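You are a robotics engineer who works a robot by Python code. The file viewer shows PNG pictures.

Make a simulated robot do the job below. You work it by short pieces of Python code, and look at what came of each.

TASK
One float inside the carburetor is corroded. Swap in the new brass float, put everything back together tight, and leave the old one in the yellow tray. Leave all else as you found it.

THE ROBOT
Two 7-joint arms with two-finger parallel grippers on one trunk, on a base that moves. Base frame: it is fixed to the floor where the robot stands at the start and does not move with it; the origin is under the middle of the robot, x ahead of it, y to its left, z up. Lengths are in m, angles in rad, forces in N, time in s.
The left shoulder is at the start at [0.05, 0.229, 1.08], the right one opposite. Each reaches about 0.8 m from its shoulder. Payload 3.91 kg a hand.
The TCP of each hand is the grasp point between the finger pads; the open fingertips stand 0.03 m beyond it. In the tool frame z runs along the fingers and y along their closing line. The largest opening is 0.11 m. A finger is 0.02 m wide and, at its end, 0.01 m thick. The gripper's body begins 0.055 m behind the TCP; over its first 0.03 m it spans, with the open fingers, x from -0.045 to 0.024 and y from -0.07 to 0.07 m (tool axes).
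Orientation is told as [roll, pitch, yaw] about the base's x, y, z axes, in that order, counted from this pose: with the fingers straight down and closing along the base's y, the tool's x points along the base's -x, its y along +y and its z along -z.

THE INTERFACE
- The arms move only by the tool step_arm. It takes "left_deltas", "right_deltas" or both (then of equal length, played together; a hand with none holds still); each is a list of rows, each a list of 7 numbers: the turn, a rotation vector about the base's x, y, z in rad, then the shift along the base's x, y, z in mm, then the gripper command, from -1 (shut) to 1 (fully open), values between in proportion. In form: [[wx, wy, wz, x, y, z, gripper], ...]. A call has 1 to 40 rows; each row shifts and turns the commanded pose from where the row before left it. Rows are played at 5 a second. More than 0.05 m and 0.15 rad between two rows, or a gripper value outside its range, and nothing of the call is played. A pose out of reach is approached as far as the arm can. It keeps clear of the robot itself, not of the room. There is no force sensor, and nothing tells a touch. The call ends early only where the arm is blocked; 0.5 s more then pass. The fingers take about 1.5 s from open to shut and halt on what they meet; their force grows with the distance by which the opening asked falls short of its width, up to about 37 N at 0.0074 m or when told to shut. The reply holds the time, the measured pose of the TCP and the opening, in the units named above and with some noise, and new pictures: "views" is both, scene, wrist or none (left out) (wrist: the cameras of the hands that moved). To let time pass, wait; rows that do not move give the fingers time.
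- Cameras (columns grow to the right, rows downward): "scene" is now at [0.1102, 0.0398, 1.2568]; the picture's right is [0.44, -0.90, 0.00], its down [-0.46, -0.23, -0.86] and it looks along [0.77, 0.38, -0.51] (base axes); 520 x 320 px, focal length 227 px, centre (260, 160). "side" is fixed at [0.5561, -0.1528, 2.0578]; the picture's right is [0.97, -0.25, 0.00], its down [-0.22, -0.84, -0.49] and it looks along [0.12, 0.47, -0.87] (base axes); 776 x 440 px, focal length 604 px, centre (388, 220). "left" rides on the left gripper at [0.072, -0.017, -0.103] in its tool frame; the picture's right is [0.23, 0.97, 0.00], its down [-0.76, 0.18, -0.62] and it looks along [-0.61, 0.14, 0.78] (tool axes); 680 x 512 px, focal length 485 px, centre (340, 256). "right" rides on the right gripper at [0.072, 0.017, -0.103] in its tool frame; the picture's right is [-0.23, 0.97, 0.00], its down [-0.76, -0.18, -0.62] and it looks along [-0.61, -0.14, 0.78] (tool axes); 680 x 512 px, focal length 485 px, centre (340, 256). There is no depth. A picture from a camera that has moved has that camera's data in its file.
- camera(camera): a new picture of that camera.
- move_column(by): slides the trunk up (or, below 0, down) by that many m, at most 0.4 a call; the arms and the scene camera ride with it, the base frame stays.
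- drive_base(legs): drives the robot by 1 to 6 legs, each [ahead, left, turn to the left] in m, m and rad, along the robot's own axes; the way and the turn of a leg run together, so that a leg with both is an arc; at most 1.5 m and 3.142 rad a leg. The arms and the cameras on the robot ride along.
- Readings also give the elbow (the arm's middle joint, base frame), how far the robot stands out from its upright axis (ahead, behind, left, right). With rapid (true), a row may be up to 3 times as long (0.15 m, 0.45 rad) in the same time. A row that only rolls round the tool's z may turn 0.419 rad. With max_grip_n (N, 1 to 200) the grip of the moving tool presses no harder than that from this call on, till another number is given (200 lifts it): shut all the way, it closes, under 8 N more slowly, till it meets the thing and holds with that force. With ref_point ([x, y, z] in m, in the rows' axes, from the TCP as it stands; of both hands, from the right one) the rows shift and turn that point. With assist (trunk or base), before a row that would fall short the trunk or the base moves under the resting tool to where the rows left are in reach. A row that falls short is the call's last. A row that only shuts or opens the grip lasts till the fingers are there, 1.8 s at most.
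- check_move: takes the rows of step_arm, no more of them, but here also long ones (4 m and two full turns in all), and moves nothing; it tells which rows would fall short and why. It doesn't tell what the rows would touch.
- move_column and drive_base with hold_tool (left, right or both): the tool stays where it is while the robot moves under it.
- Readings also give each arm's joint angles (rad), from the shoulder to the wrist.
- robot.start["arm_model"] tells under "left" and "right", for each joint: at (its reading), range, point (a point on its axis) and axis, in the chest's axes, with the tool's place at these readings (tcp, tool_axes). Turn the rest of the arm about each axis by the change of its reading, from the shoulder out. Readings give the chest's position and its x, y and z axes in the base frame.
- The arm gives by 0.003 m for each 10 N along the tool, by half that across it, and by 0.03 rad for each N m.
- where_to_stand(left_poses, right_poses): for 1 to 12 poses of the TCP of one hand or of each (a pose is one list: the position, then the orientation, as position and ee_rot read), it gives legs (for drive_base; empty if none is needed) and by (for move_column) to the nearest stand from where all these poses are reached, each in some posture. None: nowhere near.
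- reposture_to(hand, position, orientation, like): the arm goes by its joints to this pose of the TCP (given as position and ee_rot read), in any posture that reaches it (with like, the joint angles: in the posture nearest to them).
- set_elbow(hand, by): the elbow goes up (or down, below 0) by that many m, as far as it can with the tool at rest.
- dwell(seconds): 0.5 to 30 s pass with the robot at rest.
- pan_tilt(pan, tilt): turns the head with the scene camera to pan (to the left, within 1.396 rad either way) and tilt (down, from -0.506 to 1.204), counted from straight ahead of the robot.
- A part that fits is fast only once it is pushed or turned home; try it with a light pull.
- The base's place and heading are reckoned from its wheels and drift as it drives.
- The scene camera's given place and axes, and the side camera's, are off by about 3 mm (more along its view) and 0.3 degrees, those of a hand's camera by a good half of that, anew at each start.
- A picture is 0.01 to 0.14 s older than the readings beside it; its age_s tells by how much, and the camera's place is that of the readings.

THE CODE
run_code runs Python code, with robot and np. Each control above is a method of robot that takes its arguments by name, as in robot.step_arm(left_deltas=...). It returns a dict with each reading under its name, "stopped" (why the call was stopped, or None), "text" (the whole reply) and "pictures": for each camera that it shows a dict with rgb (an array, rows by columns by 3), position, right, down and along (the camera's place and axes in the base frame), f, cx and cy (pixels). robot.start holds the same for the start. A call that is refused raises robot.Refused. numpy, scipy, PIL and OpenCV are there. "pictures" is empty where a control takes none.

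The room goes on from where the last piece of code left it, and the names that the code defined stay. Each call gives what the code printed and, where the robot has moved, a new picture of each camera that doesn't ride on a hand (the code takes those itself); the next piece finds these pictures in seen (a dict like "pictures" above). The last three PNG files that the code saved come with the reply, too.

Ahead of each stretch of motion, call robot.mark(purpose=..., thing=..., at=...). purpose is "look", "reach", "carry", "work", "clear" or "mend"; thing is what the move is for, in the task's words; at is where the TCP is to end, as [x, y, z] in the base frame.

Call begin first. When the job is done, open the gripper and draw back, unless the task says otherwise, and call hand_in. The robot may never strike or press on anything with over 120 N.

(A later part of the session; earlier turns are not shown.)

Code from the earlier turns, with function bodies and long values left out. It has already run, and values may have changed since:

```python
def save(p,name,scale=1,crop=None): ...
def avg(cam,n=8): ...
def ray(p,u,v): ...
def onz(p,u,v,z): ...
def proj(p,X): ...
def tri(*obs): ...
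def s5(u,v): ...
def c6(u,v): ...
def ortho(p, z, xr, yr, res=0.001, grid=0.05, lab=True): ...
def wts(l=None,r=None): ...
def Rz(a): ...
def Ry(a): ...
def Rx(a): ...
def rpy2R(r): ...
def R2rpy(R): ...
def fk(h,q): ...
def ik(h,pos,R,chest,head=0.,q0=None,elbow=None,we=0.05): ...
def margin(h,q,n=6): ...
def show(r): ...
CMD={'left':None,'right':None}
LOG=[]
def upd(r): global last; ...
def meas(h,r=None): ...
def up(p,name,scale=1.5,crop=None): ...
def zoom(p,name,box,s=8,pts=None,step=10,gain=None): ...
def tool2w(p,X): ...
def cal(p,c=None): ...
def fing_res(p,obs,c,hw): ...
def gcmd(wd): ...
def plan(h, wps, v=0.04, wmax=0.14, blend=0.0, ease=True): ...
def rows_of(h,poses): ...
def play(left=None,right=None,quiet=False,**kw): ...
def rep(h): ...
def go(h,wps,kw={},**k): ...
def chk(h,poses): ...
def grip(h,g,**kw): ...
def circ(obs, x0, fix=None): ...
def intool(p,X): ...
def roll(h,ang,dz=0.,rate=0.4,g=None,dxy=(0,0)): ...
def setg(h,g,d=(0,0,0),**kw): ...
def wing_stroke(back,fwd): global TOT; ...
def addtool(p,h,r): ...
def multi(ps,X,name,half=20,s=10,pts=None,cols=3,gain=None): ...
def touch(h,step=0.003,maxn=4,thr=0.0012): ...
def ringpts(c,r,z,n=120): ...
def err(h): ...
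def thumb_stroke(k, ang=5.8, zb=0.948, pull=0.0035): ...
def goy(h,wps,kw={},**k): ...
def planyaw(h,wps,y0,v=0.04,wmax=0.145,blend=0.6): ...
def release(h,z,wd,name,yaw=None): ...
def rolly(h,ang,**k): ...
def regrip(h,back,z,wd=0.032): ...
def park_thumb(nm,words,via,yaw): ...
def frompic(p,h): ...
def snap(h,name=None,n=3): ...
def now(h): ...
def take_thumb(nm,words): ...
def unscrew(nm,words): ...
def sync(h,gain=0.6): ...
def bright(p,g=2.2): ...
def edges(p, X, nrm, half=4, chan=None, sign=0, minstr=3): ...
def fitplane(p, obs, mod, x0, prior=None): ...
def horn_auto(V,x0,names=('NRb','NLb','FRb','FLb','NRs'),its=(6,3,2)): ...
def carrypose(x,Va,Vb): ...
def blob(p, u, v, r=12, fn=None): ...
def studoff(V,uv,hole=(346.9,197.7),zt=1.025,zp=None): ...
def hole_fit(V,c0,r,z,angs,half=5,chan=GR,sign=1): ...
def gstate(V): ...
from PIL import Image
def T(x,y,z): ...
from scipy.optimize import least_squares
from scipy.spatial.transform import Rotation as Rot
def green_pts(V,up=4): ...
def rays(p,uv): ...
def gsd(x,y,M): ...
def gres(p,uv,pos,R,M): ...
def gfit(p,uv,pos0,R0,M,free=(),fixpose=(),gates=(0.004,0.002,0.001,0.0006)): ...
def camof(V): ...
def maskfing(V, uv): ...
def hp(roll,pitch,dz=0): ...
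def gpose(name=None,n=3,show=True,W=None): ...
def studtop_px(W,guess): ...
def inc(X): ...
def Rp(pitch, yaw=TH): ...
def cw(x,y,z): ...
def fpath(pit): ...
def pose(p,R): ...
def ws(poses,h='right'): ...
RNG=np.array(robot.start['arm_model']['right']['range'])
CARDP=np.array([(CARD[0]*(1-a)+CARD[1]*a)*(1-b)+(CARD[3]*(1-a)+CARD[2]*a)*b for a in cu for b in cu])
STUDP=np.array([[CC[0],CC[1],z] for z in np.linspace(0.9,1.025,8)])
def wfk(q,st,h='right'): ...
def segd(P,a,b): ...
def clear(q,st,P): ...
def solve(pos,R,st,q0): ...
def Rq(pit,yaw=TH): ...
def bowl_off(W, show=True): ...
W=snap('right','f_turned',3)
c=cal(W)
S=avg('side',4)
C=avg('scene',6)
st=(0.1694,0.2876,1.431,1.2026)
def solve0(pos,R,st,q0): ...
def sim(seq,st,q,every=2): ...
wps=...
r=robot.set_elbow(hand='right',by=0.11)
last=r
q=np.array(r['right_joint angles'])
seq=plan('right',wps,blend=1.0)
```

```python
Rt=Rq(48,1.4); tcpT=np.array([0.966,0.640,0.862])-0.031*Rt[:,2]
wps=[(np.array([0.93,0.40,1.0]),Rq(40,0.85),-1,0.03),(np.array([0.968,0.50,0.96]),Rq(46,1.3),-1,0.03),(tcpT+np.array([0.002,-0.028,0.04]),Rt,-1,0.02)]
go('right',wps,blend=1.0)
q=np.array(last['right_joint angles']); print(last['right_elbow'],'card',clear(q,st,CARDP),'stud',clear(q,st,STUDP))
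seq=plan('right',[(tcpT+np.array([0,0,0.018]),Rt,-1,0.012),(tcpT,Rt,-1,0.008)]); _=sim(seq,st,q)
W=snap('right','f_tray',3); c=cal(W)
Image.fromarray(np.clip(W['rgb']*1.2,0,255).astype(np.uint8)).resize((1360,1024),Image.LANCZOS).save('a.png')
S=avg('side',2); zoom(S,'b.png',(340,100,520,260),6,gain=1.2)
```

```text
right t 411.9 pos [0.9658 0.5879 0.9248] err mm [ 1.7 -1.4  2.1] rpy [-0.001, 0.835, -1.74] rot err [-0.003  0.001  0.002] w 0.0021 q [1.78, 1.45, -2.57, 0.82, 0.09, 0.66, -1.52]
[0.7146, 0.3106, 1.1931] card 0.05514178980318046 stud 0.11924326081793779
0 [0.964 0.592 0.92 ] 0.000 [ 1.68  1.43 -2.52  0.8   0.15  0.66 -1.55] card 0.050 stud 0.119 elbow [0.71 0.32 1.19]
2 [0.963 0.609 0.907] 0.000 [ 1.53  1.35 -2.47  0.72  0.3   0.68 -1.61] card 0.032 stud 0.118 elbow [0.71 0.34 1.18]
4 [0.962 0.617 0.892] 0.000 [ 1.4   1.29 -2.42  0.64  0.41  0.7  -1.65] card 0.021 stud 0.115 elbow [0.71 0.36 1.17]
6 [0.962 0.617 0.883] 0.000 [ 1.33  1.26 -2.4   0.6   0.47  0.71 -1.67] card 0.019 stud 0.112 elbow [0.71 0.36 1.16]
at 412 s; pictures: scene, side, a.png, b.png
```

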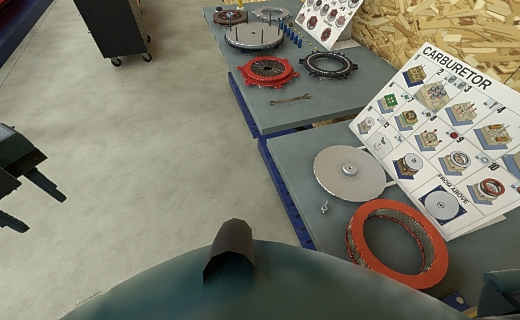

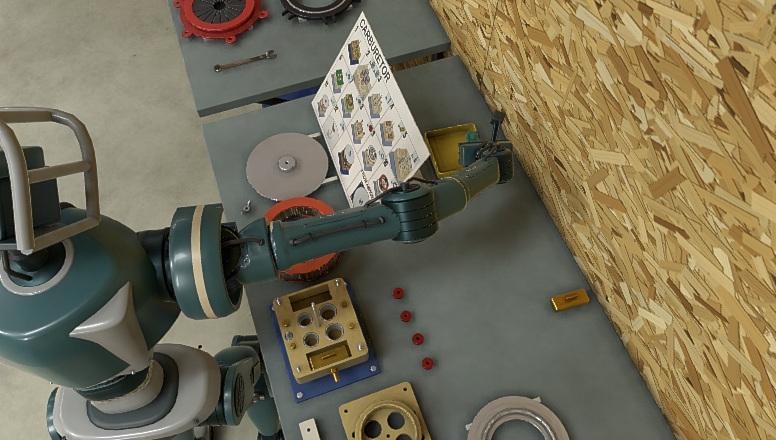

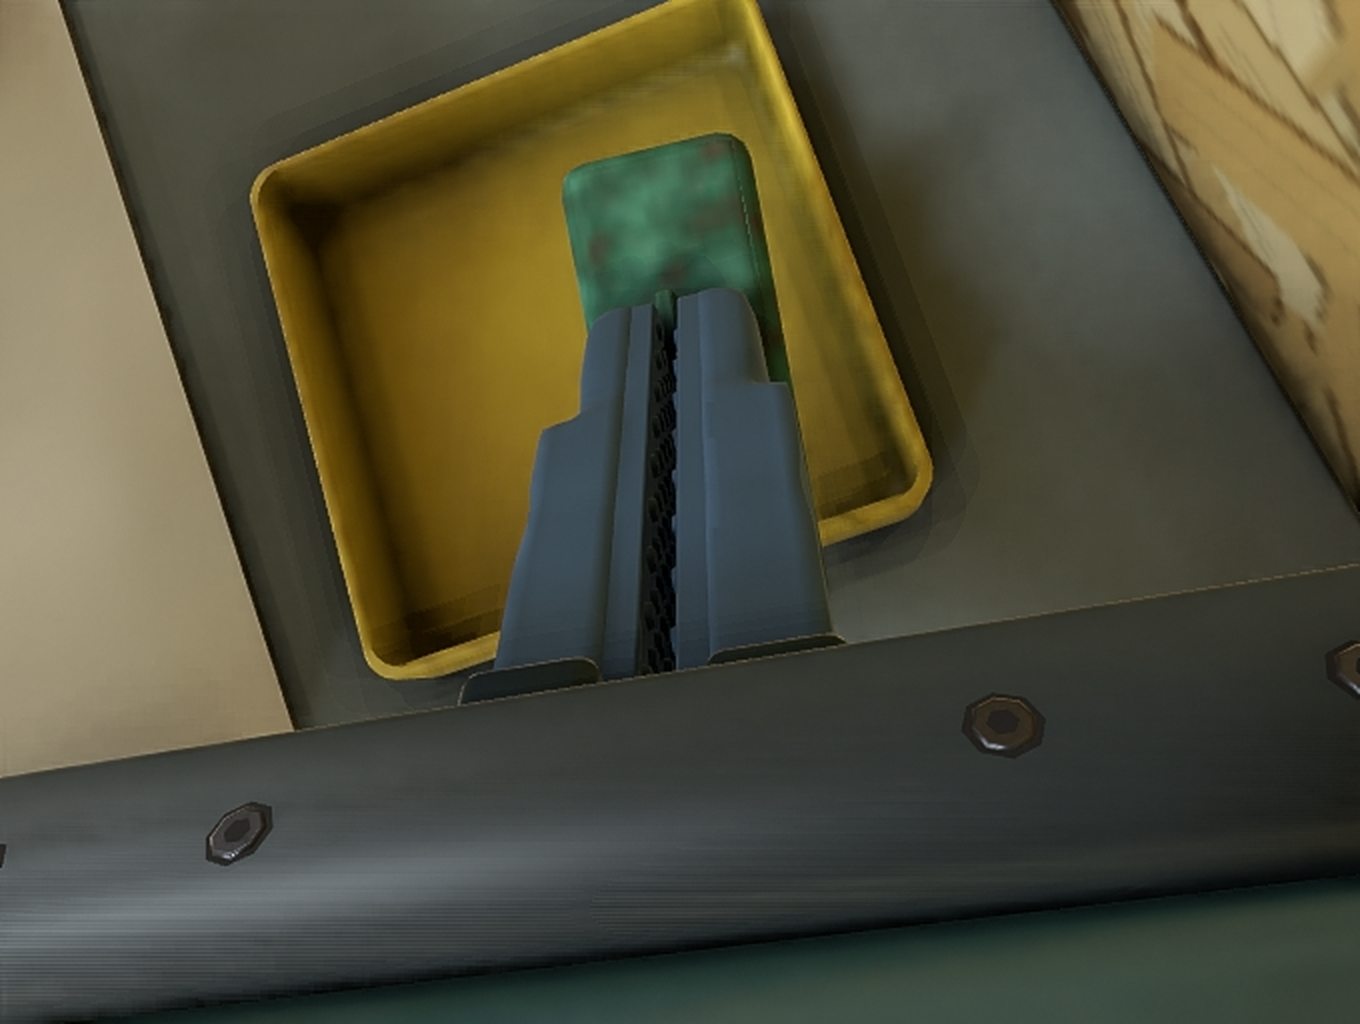

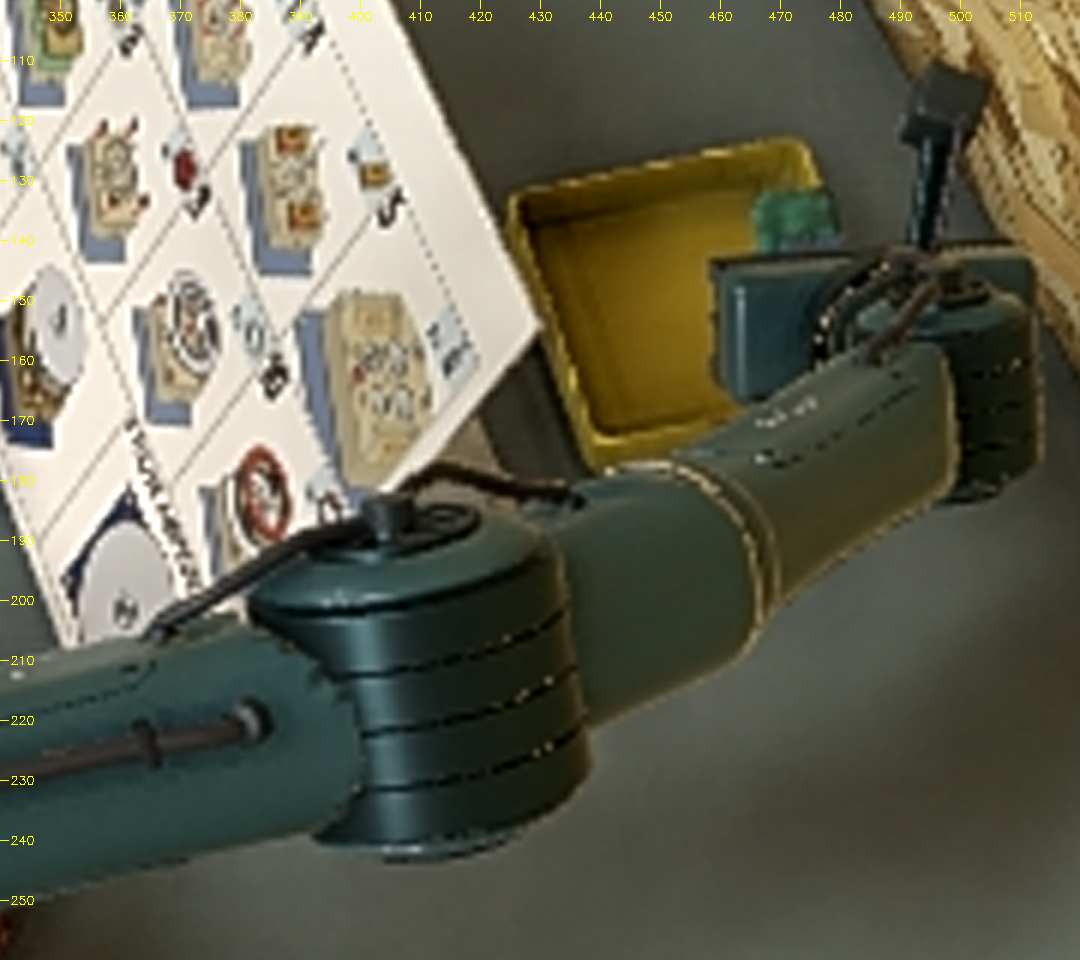

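```python
cs=np.array([onz(c,u/2,v/2,0.845) for u,v in ((252,180),(937,497),(374,683))]); print(cs)
ynear=max(cs[1][1],cs[2][1]); print('near rim y',ynear)
tipT=np.array([0.966,ynear+0.059,0.860])
tcpT=tipT-0.031*Rt[:,2]; print(tipT)
e=(W['tcp']-CMD['right'][0])*0.7
seq=plan('right',[(tcpT-e+np.array([0,-0.003,0.022]),Rt,-1,0.012),(tcpT-e,Rt,-1,0.007)],blend=0.6)
t=chk('right',seq); print(t[:300])
if t.startswith('every') and tipT[1]<0.648:
    play(right=seq)
    q=np.array(last['right_joint angles']); print(last['right_elbow'],'card',clear(q,st,CARDP))
    W=snap('right','f_tray2',3)
    Image.fromarray(np.clip(W['rgb']*1.2,0,255).astype(np.uint8)).resize((1360,1024),Image.LANCZOS).save('a.png')
```

```text
[[0.8823 0.7114 0.845 ]
 [1.0059 0.5829 0.845 ]
 [0.8796 0.5857 0.845 ]]
near rim y 0.5856953433955331
[0.966  0.6447 0.86  ]
every row is in reach
right t 414.0 pos [0.9599 0.6233 0.8785] err mm [-1.  -0.4 -0.4] rpy [-0.001, 0.835, -1.742] rot err [-0.003  0.001  0.   ] w 0.0021 q [1.18, 1.27, -2.09, 0.59, 0.25, 0.69, -1.59]
[0.7072, 0.3577, 1.1527] card 0.018029036740035795
at 414 s; pictures: scene, side, a.png
```

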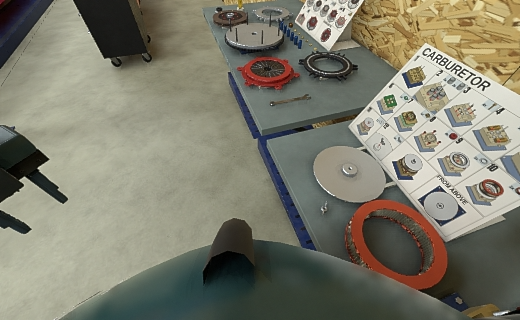

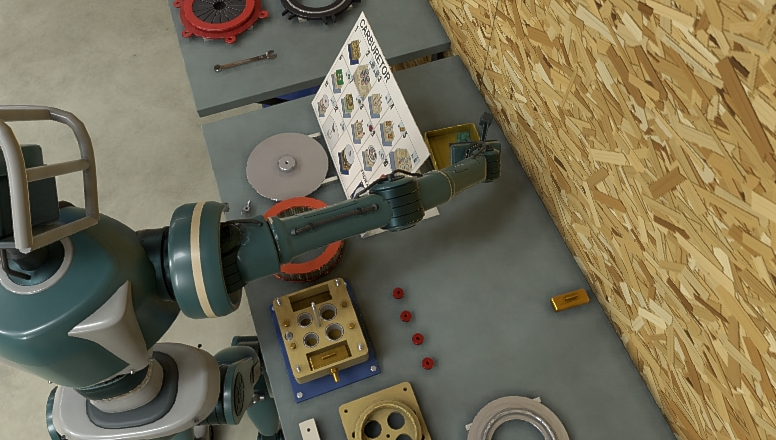

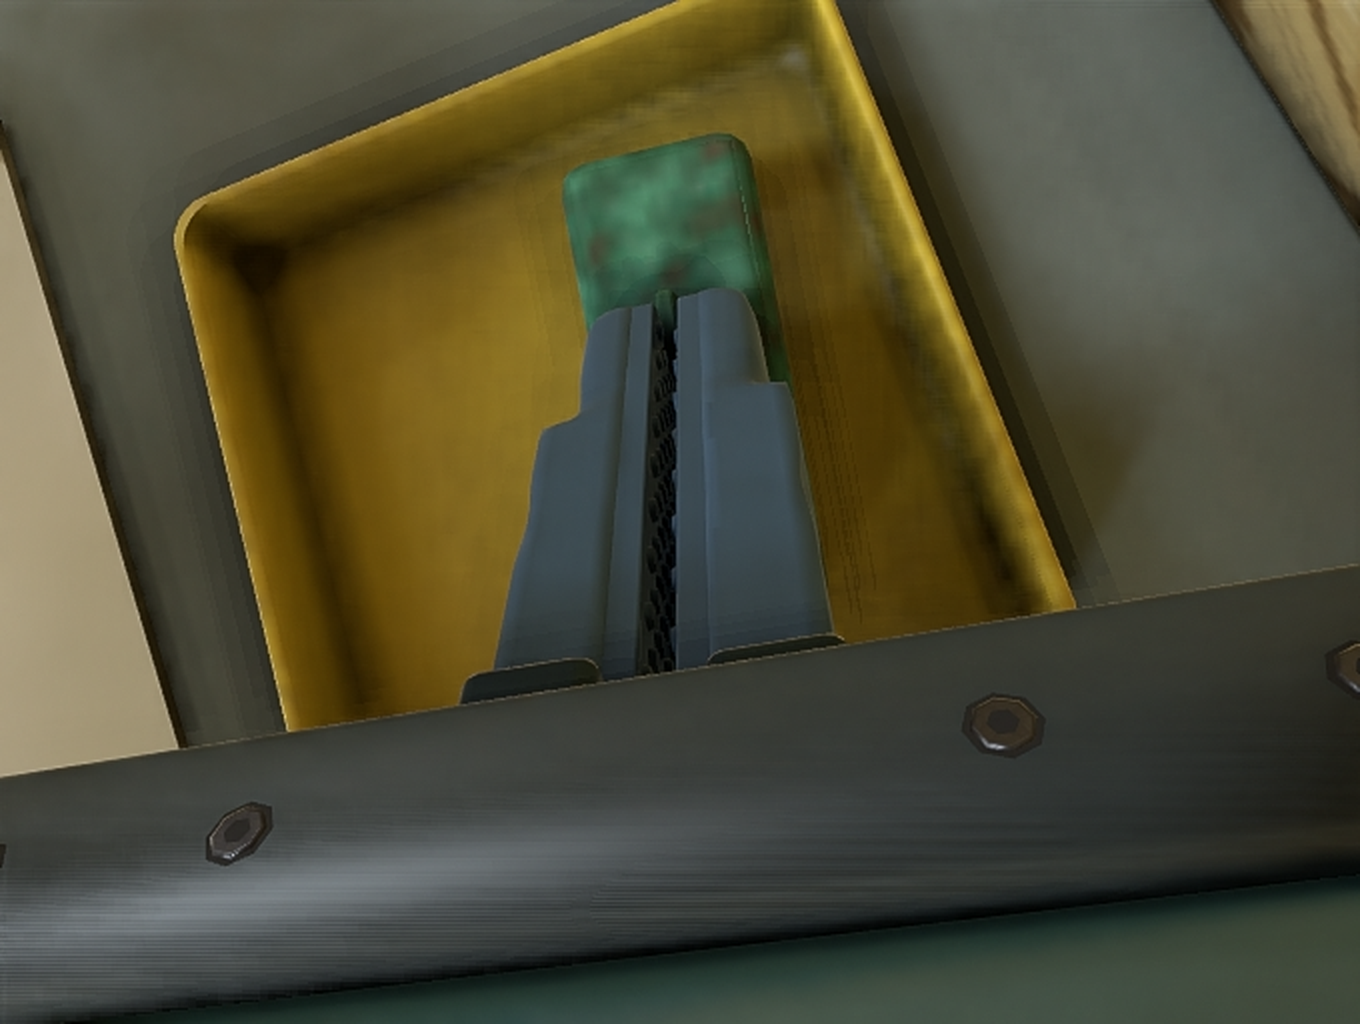

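```python
robot.mark(purpose='clear',thing='corroded float',at=[0.965,0.585,0.925])
play(right=setg('right',gcmd(0.016)))
W=snap('right','f_rel',3)
Image.fromarray(np.clip(W['rgb']*1.2,0,255).astype(np.uint8)).resize((1360,1024),Image.LANCZOS).save('a.png')
S=avg('side',8)
for z in (0.838,0.85):
    print(z,[np.round(onz(S,*uv,z),4) for uv in ((551,297.3),(583.8,288),(589.8,300.5),(556.3,310.5),(566,298.5),(578,295))])
zoom(S,'b.png',(540,275,600,325),16)
```

```text
right t 414.5 pos [0.9599 0.6231 0.8784] err mm [-1.  -0.6 -0.5] rpy [-0.001, 0.835, -1.742] rot err [-0.003  0.001  0.   ] w 0.0162 q [1.18, 1.27, -2.09, 0.59, 0.25, 0.69, -1.59]
0.838 [array([1.0203, 0.2302, 0.838 ]), array([1.0975, 0.2322, 0.838 ]), array([1.0982, 0.2021, 0.838 ]), array([1.0198, 0.1992, 0.838 ]), array([1.0505, 0.2194, 0.838 ]), array([1.0788, 0.2203, 0.838 ])]
0.85 [array([1.0158, 0.2264, 0.85  ]), array([1.0922, 0.2284, 0.85  ]), array([1.0929, 0.1986, 0.85  ]), array([1.0152, 0.1957, 0.85  ]), array([1.0457, 0.2157, 0.85  ]), array([1.0736, 0.2166, 0.85  ])]
at 415 s; pictures: scene, side, a.png, b.png
```

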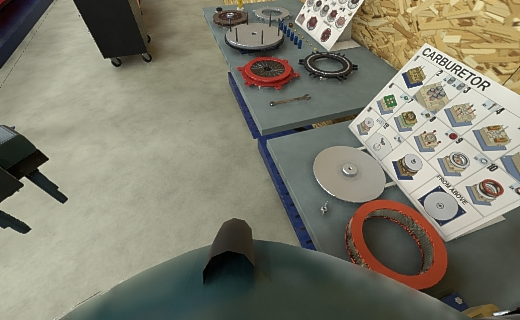

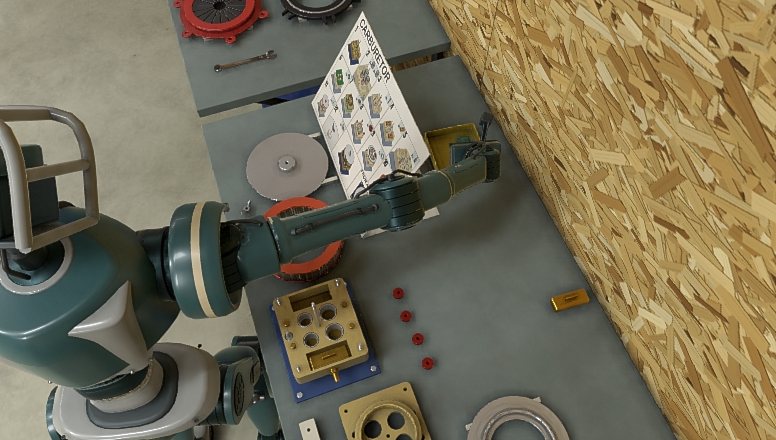

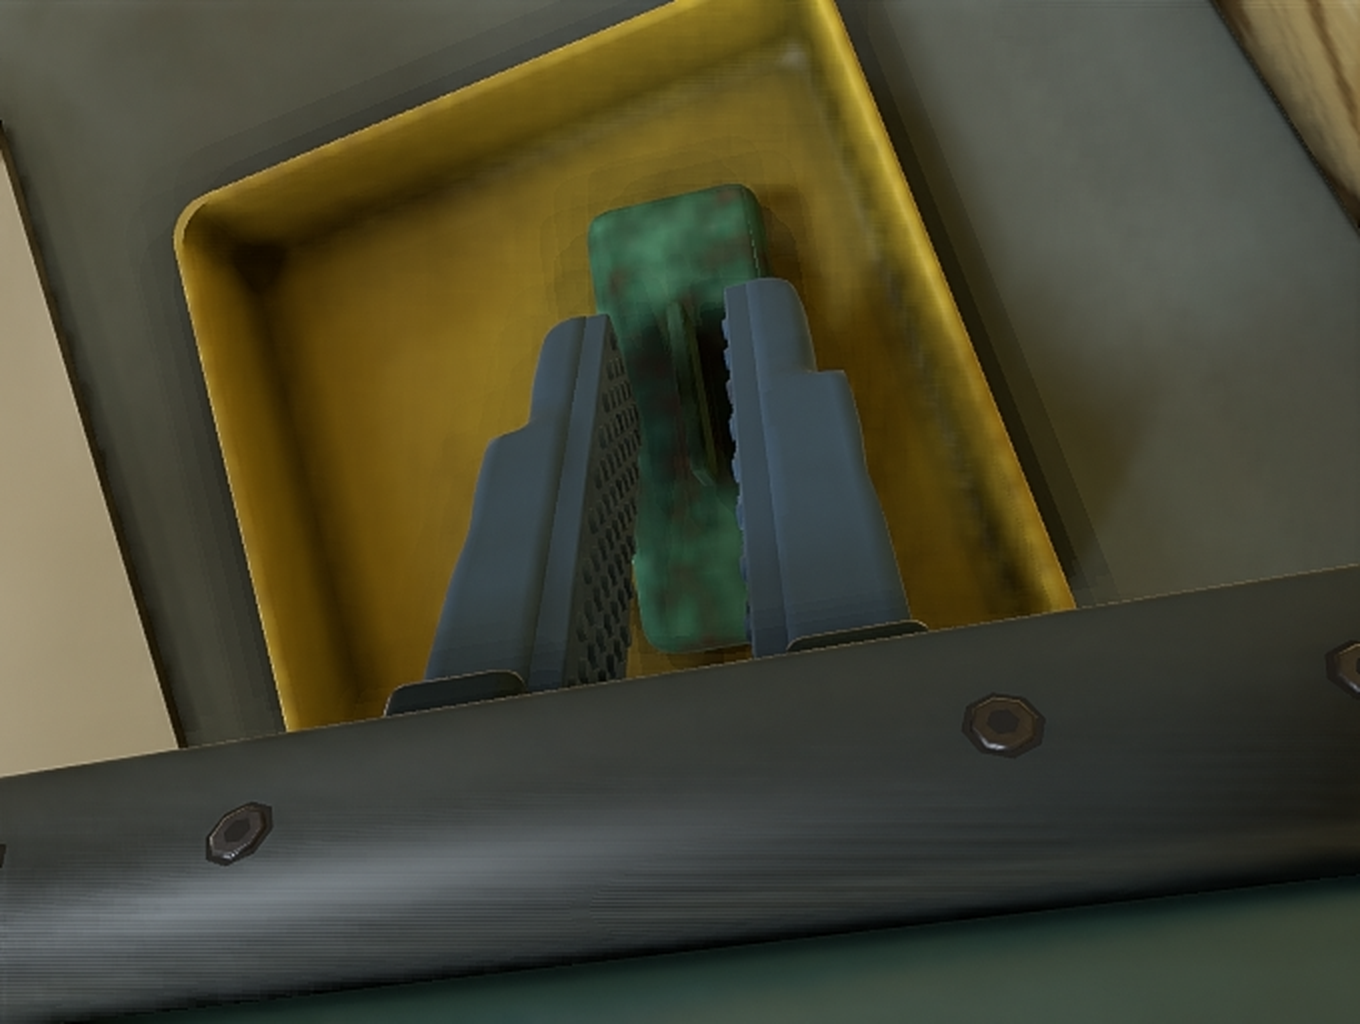

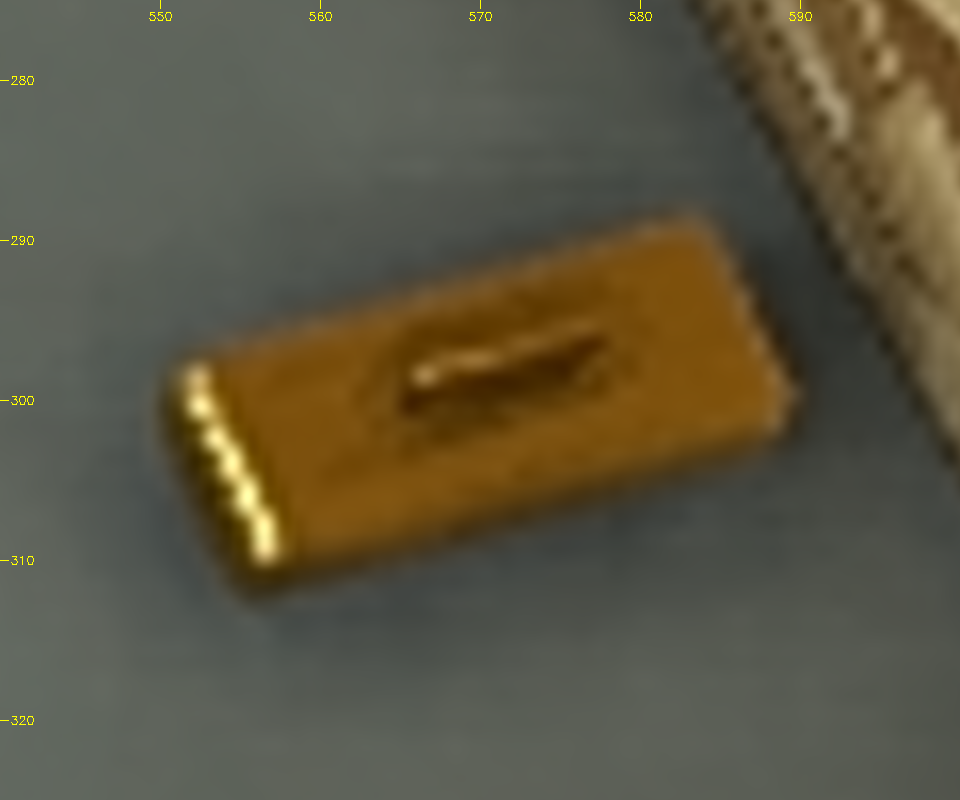

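```python
WT=W
p,R,g=CMD['right']
Rn_=Rq(33,0.03); tipN=np.array([1.064,0.211,0.8455]); tcpN=tipN-0.031*Rn_[:,2]
wps=[(p+np.array([0.002,-0.012,0.025]),R,g,0.012),(p+np.array([0.004,-0.045,0.052]),R,g,0.025),(np.array([0.972,0.48,0.96]),Rq(44,1.2),g,0.035),(np.array([1.0,0.33,0.96]),Rq(36,0.5),g,0.035),(tcpN+np.array([-0.005,0.012,0.055]),Rq(33,0.08),g,0.025),(tcpN+np.array([0,0,0.03]),Rn_,g,0.015)]
seq=plan('right',wps,blend=1.0)
t=chk('right',seq+plan('right',[(p,R,g)])[:0]+[[tcpN,Rn_,g]]); print(len(seq),t[:400])
q=np.array(last['right_joint angles']); _=sim(seq+[[tcpN,Rn_,g]],st,q,3)
if t.startswith('every'):
    robot.mark(purpose='reach',thing='new brass float',at=[float(x) for x in tcpN])
    play(right=seq); print(last['right_elbow'])
    W=snap('right','n_hover',4); c=cal(W)
    Image.fromarray(np.clip(W['rgb']*1.1,0,255).astype(np.uint8)).resize((1360,1024),Image.LANCZOS).save('a.png')
```

```text
21 every row is in reach
0 [0.961 0.622 0.882] 0.000 [ 1.19  1.28 -2.09  0.59  0.24  0.69 -1.59] card 0.020 stud 0.108 elbow [0.71 0.36 1.15]
3 [0.964 0.596 0.916] 0.000 [ 1.38  1.44 -2.12  0.77  0.01  0.66 -1.49] card 0.048 stud 0.114 elbow [0.71 0.32 1.18]
6 [0.97  0.512 0.95 ] 0.000 [ 1.37  1.75 -1.89  1.07 -0.48  0.59 -1.13] card 0.088 stud 0.118 elbow [0.7  0.23 1.2 ]
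9 [0.983 0.423 0.96 ] 0.000 [ 1.08  1.94 -1.73  1.26 -0.64  0.42 -0.72] card 0.110 stud 0.134 elbow [0.68 0.18 1.24]
12 [0.999 0.339 0.959] 0.000 [ 0.69  2.02 -1.64  1.31 -0.62  0.26 -0.29] card 0.158 stud 0.147 elbow [0.68 0.19 1.29]
15 [1.023 0.272 0.942] 0.000 [ 0.64  1.97 -1.76  1.17 -0.52  0.26 -0.15] card 0.220 stud 0.144 elbow [0.68 0.2  1.28]
18 [1.044 0.219 0.917] 0.000 [ 0.71  1.86 -1.95  0.96 -0.39  0.32 -0.07] card 0.238 stud 0.135 elbow [0.7  0.21 1.25]
21 [1.047 0.21  0.871] 0.000 [ 0.98  1.73 -2.33  0.82 -0.15  0.3  -0.22] card 0.228 stud 0.121 elbow [0.7  0.23 1.21]
right t 419.2 pos [1.0458 0.2103 0.9013] err mm [-1.3 -0.2 -0.2] rpy [-0.009, 0.575, -3.108] rot err [0.008 0.001 0.008] w 0.0162 q [0.91, 1.84, -2.11, 0.91, -0.48, 0.33, -0.02]
[0.6946, 0.2067, 1.2341]
at 419 s; pictures: scene, side, a.png
```

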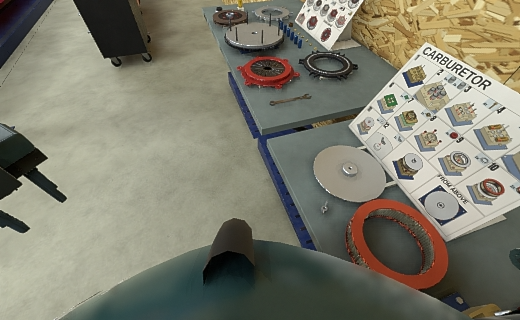

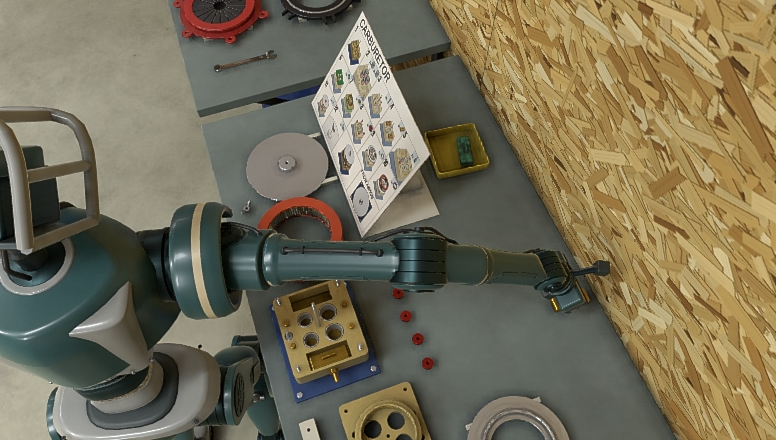

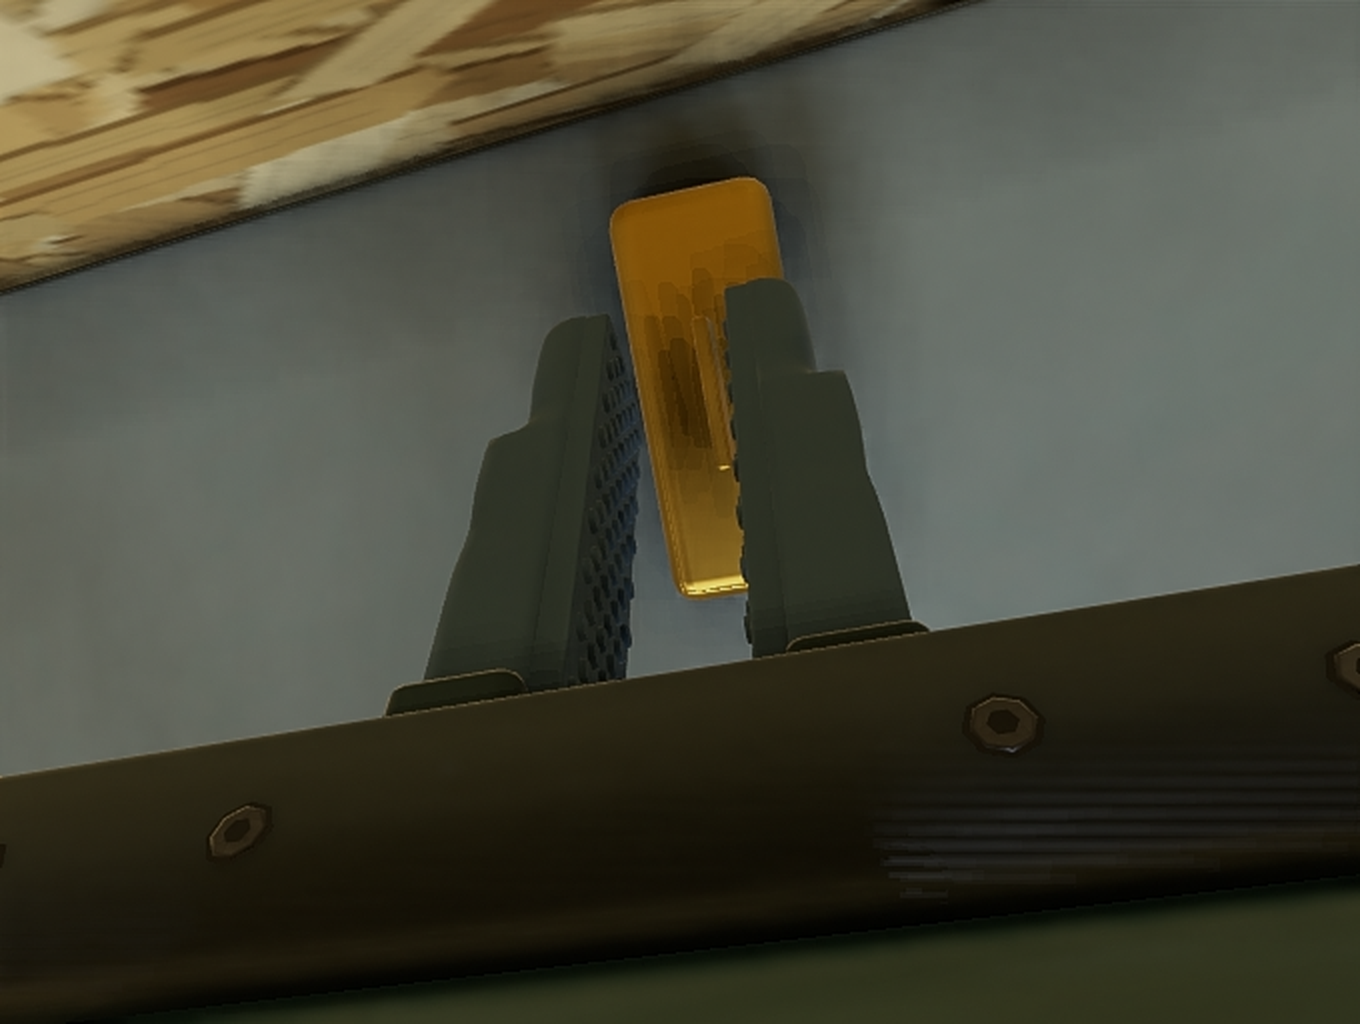

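```python
WN=W
Wi=[x for x in LOG if x['name']=='f_in'][-1]; ci=cal(Wi)
zoom(WN,'a.png',(290,80,410,310),4.5,gain=1.4)
zoom(Wi,'b.png',(270,55,400,325),4,gain=3)
print('old fin',[np.round(inc(onz(ci,u,v,0.900))*1e3,1) for u,v in ((333,144.3),(350.5,237.7))])
print('old body',[np.round(inc(onz(ci,u,v,0.886))*1e3,1) for u,v in ((325,72.5),(345,315.8),(285,120),(380,115))])
for z in (0.844,0.848,0.852,0.856):
    A=[onz(c,u/2-.25,v/2-.25,z) for u,v in ((700,317),(725,470))]
    B=[onz(c,u/2-.25,v/2-.25,z-0.014) for u,v in ((685,188),(715,597),(615,260),(777,230),(672,560))]
    print(z,'fin',np.round(A,4).tolist(),'len %.1f'%(np.linalg.norm(A[0]-A[1])*1e3),'body len %.1f'%((B[0]-B[1])[0]*1e3),'wid %.1f'%((B[2]-B[3])[1]*1e3),'ctr',np.round([(B[0][0]+B[1][0])/2,(B[2][1]+B[3][1])/2],4),'yaw',np.arctan2(*(B[2]-B[4])[[1,0]]))
print('tip',WN['tcp']+0.031*WN['R'][:,2],R2rpy(WN['R']))
```

```text
old fin [array([ 14.3,  63.2, 900. ]), array([-13.7,  63.2, 900. ])]
old body [array([ 39.7,  63. , 886. ]), array([-38.9,  71.4, 886. ]), array([ 27.8,  78.7, 886. ]), array([ 22.7,  48.2, 886. ])]
0.844 fin [[1.0722, 0.2102, 0.844], [1.0438, 0.2099, 0.844]] len 28.4 body len 80.9 wid 32.4 ctr [1.0583 0.2104] yaw 0.03222546397120984
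0.848 fin [[1.0718, 0.2098, 0.848], [1.044, 0.2095, 0.848]] len 27.8 body len 79.2 wid 31.7 ctr [1.0582 0.2101] yaw 0.03222546397121009
0.852 fin [[1.0714, 0.2095, 0.852], [1.0442, 0.2091, 0.852]] len 27.2 body len 77.5 wid 31.0 ctr [1.0581 0.2097] yaw 0.032225463971209865
0.856 fin [[1.071, 0.2091, 0.856], [1.0444, 0.2088, 0.856]] len 26.5 body len 75.9 wid 30.4 ctr [1.0579 0.2094] yaw 0.03222546397120964
tip [1.0639 0.211  0.8751] [-0.0078  0.5769 -3.1091]
at 419 s; pictures: a.png, b.png
```

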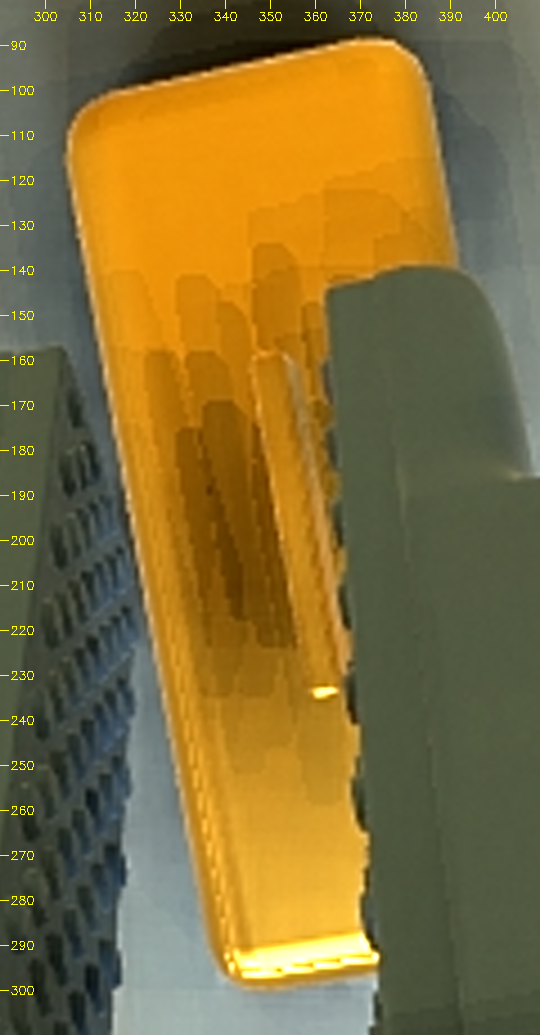

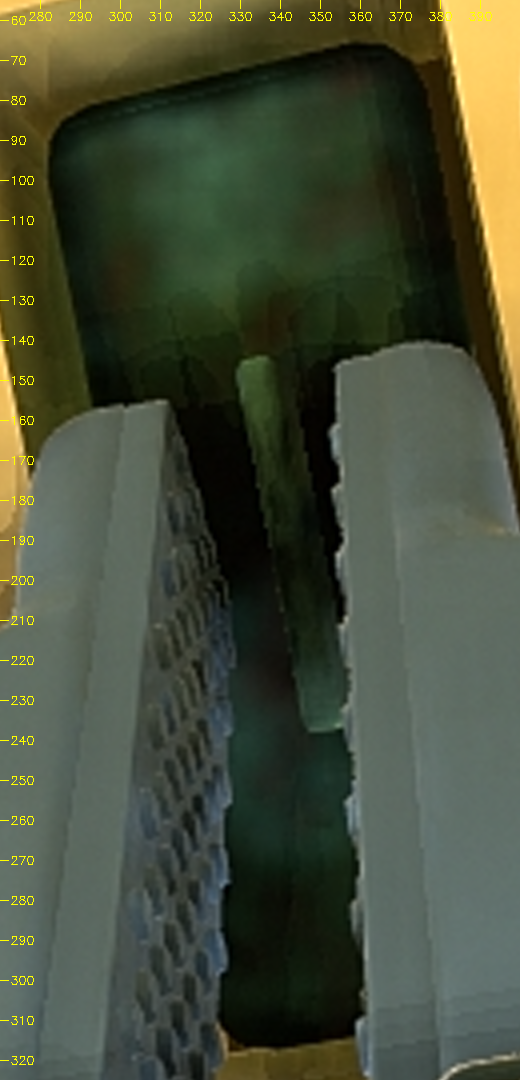

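```python
p,R,g=CMD['right']
go('right',[(p+np.array([-0.0008,-0.001,-0.018]),R,g,0.009),(p+np.array([-0.0008,-0.001,-0.031]),R,gcmd(0.011),0.005)])
W=snap('right','n_in',3); c=cal(W)
tip=W['tcp']+0.031*W['R'][:,2]; print('tip',tip)
zoom(W,'a.png',(270,55,400,325),4,gain=1.4)
```

```text
right t 420.9 pos [1.0473 0.2097 0.8696] err mm [ 1.   0.2 -0.9] rpy [-0.003, 0.576, -3.112] rot err [0.003 0.    0.001] w 0.0116 q [1.1, 1.76, -2.37, 0.83, -0.34, 0.3, -0.1]
tip [1.0633 0.21   0.8458]
at 421 s; pictures: scene, side, a.png
```

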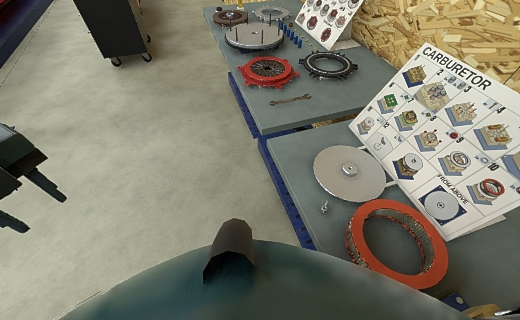

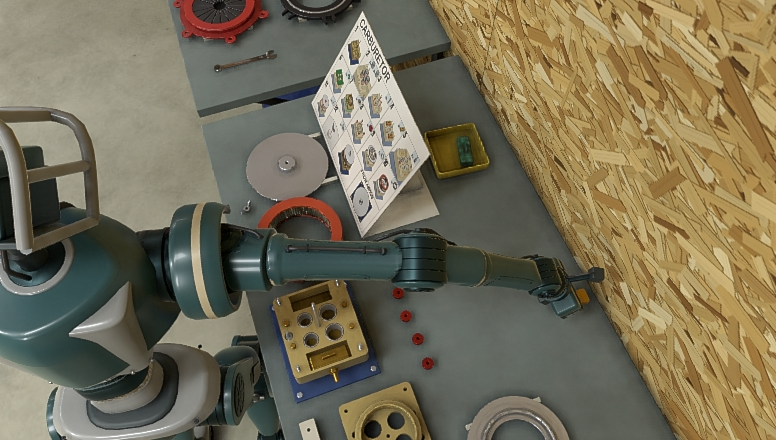

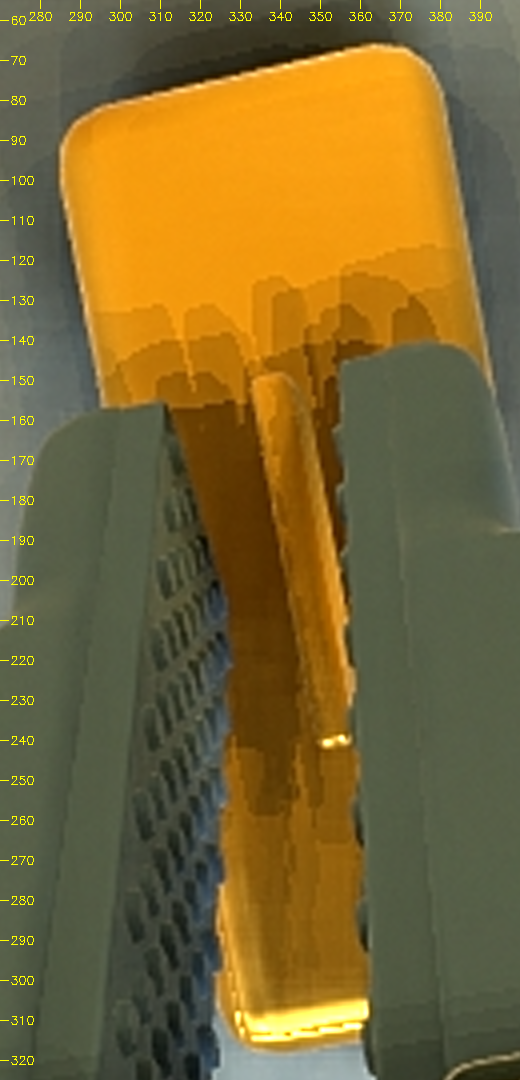

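```python
grip('right',-1,max_grip_n=20)
W=snap('right','n_grip',3); print(W['w'])
if 0.001<W['w']<0.004:
    robot.mark(purpose='carry',thing='new brass float',at=[0.507,0.331,0.922])
    p,R,g=CMD['right']
    H2=np.array([0.85,0.335,1.03]); RH2=Rq(33,0.15)
    wps=[(p+np.array([-0.002,0,0.025]),R,-1,0.008),(p+np.array([-0.06,0.03,0.10]),R,-1,0.03),(H2,RH2,-1,0.035)]
    seq=plan('right',wps,blend=1.0); t=chk('right',seq); print(t[:300])
    if t.startswith('every'):
        play(right=seq); print(last['right_elbow'])
        W=snap('right','n_held',4)
        zoom(W,'a.png',(270,55,400,325),4,gain=1.2)
```

```text
right t 422.1 pos [1.0473 0.2098 0.8696] err mm [ 1.   0.3 -0.9] rpy [-0.001, 0.576, -3.112] rot err [ 0.001 -0.     0.   ] w 0.0017 q [1.1, 1.76, -2.36, 0.83, -0.34, 0.3, -0.1]
0.0017
every row is in reach
right t 425.4 pos [0.8477 0.3326 1.0303] err mm [-2.3 -2.4  0.3] rpy [-0.002, 0.579, -2.994] rot err [ 0.002 -0.003 -0.001] w 0.0023 q [-0.07, 2.56, -1.36, 2.09, -0.27, -0.11, 0.15]
[0.5921, 0.3008, 1.4494]
at 425 s; pictures: scene, side, a.png
```

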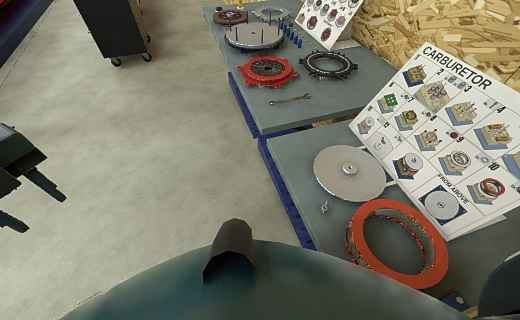

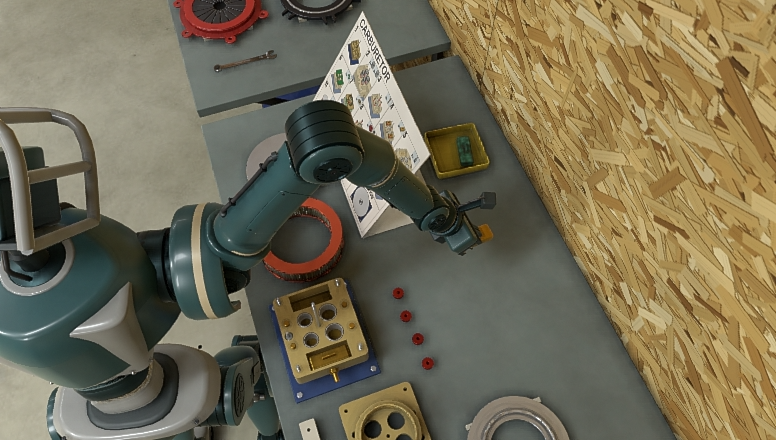

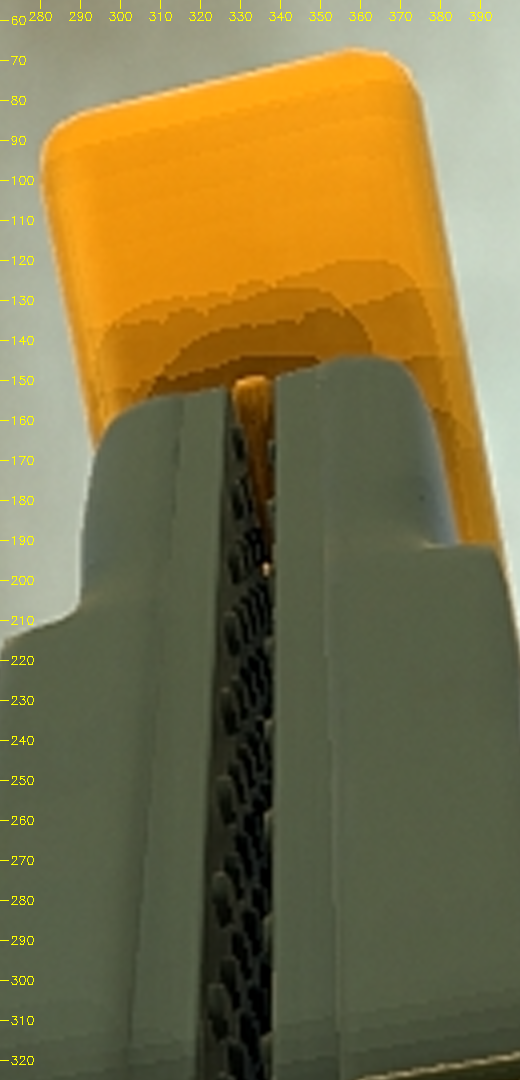

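```python
q=np.array(last['right_joint angles'])
pm,Rm=CMD['right'][0],CMD['right'][1]
for tgt,RT in ((pm,Rm),(np.array([0.84,0.33,1.03]),Rq(33,0.15))):
  for q1 in (1.3,1.6):
    qg,e,pts=solve0(tgt,RT,st,np.array([q1,2.38,-1.7,2.09,-2.0,0.9,1.0]))
    print(np.round(qg,2),e,pts[3])
    for s in np.linspace(0,1,6):
        qq=q*(1-s)+qg*s; t,Rr_,pts=wfk(qq,st)
        print('  ',np.round(t,3),np.round(Rr_[:,2],2),'card %.3f stud %.3f'%(clear(qq,st,CARDP),clear(qq,st,STUDP)))
```

```text
[ 1.3   2.4  -1.56  2.07 -2.02  1.03  1.16] 2.3978419387289796e-07 [0.5969 0.0694 1.2607]
   [0.846 0.333 1.032] [ 0.54  0.08 -0.84] card 0.082 stud 0.148
   [0.814 0.348 1.022] [ 0.37  0.21 -0.91] card 0.082 stud 0.148
   [0.795 0.351 1.015] [ 0.26  0.24 -0.94] card 0.087 stud 0.148
   [0.794 0.345 1.011] [ 0.25  0.21 -0.94] card 0.089 stud 0.148
   [0.815 0.339 1.013] [ 0.36  0.15 -0.92] card 0.085 stud 0.148
   [0.85  0.335 1.03 ] [ 0.54  0.08 -0.84] card 0.079 stud 0.147
[ 1.47  2.4  -1.6   2.07 -2.06  1.15  1.09] 2.6447687913415996e-07 [0.5957 0.0623 1.2229]
   [0.846 0.333 1.032] [ 0.54  0.08 -0.84] card 0.082 stud 0.148
   [0.812 0.349 1.023] [ 0.35  0.22 -0.91] card 0.083 stud 0.148
   [0.791 0.351 1.016] [ 0.24  0.26 -0.94] card 0.090 stud 0.148
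   [0.791 0.345 1.011] [ 0.24  0.23 -0.94] card 0.092 stud 0.148
   [0.814 0.34  1.013] [ 0.35  0.17 -0.92] card 0.087 stud 0.148
   [0.85  0.335 1.03 ] [ 0.54  0.08 -0.84] card 0.079 stud 0.138
[ 1.3   2.43 -1.56  2.11 -2.03  1.03  1.17] 2.621871067292433e-07 [0.5891 0.0636 1.2624]
   [0.846 0.333 1.032] [ 0.54  0.08 -0.84] card 0.082 stud 0.148
   [0.812 0.348 1.023] [ 0.37  0.21 -0.91] card 0.083 stud 0.148
   [0.79  0.349 1.017] [ 0.26  0.24 -0.94] card 0.090 stud 0.148
   [0.788 0.342 1.012] [ 0.25  0.21 -0.95] card 0.094 stud 0.148
   [0.807 0.335 1.014] [ 0.36  0.15 -0.92] card 0.091 stud 0.148
   [0.84 0.33 1.03] [ 0.54  0.08 -0.84] card 0.085 stud 0.148
[ 1.47  2.43 -1.6   2.11 -2.06  1.15  1.1 ] 2.8320026329791927e-07 [0.5878 0.0563 1.2241]
   [0.846 0.333 1.032] [ 0.54  0.08 -0.84] card 0.082 stud 0.148
   [0.809 0.349 1.023] [ 0.35  0.22 -0.91] card 0.084 stud 0.148
   [0.786 0.349 1.017] [ 0.24  0.26 -0.94] card 0.093 stud 0.148
   [0.785 0.343 1.012] [ 0.23  0.23 -0.95] card 0.097 stud 0.148
   [0.805 0.336 1.014] [ 0.35  0.16 -0.92] card 0.092 stud 0.148
   [0.84 0.33 1.03] [ 0.54  0.08 -0.84] card 0.085 stud 0.139
at 425 s; pictures: none, as the robot has not moved
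```

```python
r=robot.reposture_to(hand='right',position=[0.85,0.335,1.03],orientation=[float(x) for x in R2rpy(RH2)],like=[1.4,2.38,-1.58,2.07,-2.04,1.1,1.12]); last=r
print({k:r[k] for k in ('right_position','right_ee_rot','right_width','right_joint angles','right_elbow','stopped','clock')})
q=np.array(r['right_joint angles'])
if q[0]>1.0 and q[5]>0.5 and q[4]<-1:
    r=robot.drive_base(legs=[[0,0,-1.31]],hold_tool='right'); last=r
    print(r['text'])
```

```text
Traceback (most recent call last):
  File "code143", line 1, in <module>
    r=robot.reposture_to(hand='right',position=[0.85,0.335,1.03],orientation=[float(x) for x in R2rpy(RH2)],like=[1.4,2.38,-1.58,2.07,-2.04,1.1,1.12]); last=r
Refused: it found no way there; nothing moved
at 425 s; pictures: scene, side
```

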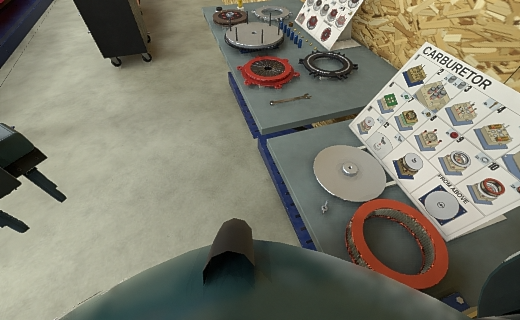

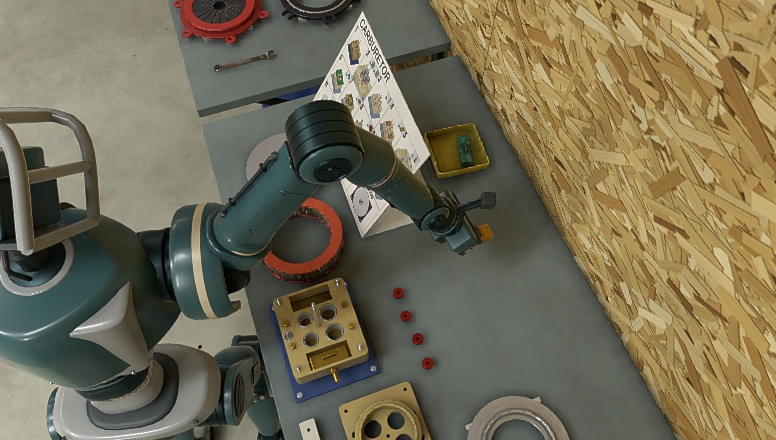

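```python
p,R,g=CMD['right']
wr=p-0.19*R[:,2]+np.array([0.012,0,0])
R3=Rq(12,0.15); p3=wr+0.19*R3[:,2]
seq=plan('right',[(p3,R3,-1,0.025)]); print(chk('right',seq)[:300]); q2=sim(seq,st,np.array(last['right_joint angles']),1)
play(right=seq); print(last['right_elbow'])
q=np.array(last['right_joint angles'])
if q[5]>0.1:
    r=robot.set_elbow(hand='right',by=-0.22); last=r
    print({k:r[k] for k in ('right_position','right_ee_rot','right_width','right_joint angles','right_elbow','stopped','clock')})
```

```text
every row is in reach
0 [0.846 0.334 1.028] 0.000 [ 0.11  2.52 -1.36  2.07  1.08 -0.15 -1.29] card 0.080 stud 0.148 elbow [0.6  0.26 1.44]
1 [0.832 0.332 1.021] 0.000 [ 0.3   2.49 -1.38  2.06  1.6  -0.32 -1.9 ] card 0.082 stud 0.148 elbow [0.6  0.21 1.43]
2 [0.816 0.329 1.013] 0.000 [ 0.43  2.46 -1.39  2.05  1.8  -0.47 -2.13] card 0.084 stud 0.148 elbow [0.6  0.19 1.41]
3 [0.803 0.326 1.006] 0.000 [ 0.49  2.44 -1.4   2.03  1.9  -0.58 -2.25] card 0.086 stud 0.148 elbow [0.6  0.17 1.4 ]
4 [0.799 0.325 1.003] 0.000 [ 0.5   2.43 -1.4   2.03  1.93 -0.61 -2.28] card 0.087 stud 0.148 elbow [0.6  0.17 1.4 ]
right t 426.9 pos [0.7981 0.3258 1.0042] err mm [-0.6  0.4  0.7] rpy [-0.006, 0.209, -2.995] rot err [ 0.006  0.001 -0.002] w 0.0023 q [-0.02, 2.53, -1.36, 2.04, -0.22, 0.3, 0.08]
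[0.5984, 0.2888, 1.4433]
{'right_position': [0.7984, 0.3256, 1.0042], 'right_ee_rot': [-0.004, 0.211, -2.995], 'right_width': 0.0023, 'right_joint angles': [1.48, 2.388, -1.59, 2.037, -1.719, 1.34, 0.956], 'right_elbow': [0.6025, 0.0643, 1.2197], 'stopped': None, 'clock': 429.8}
at 430 s; pictures: scene, side
```

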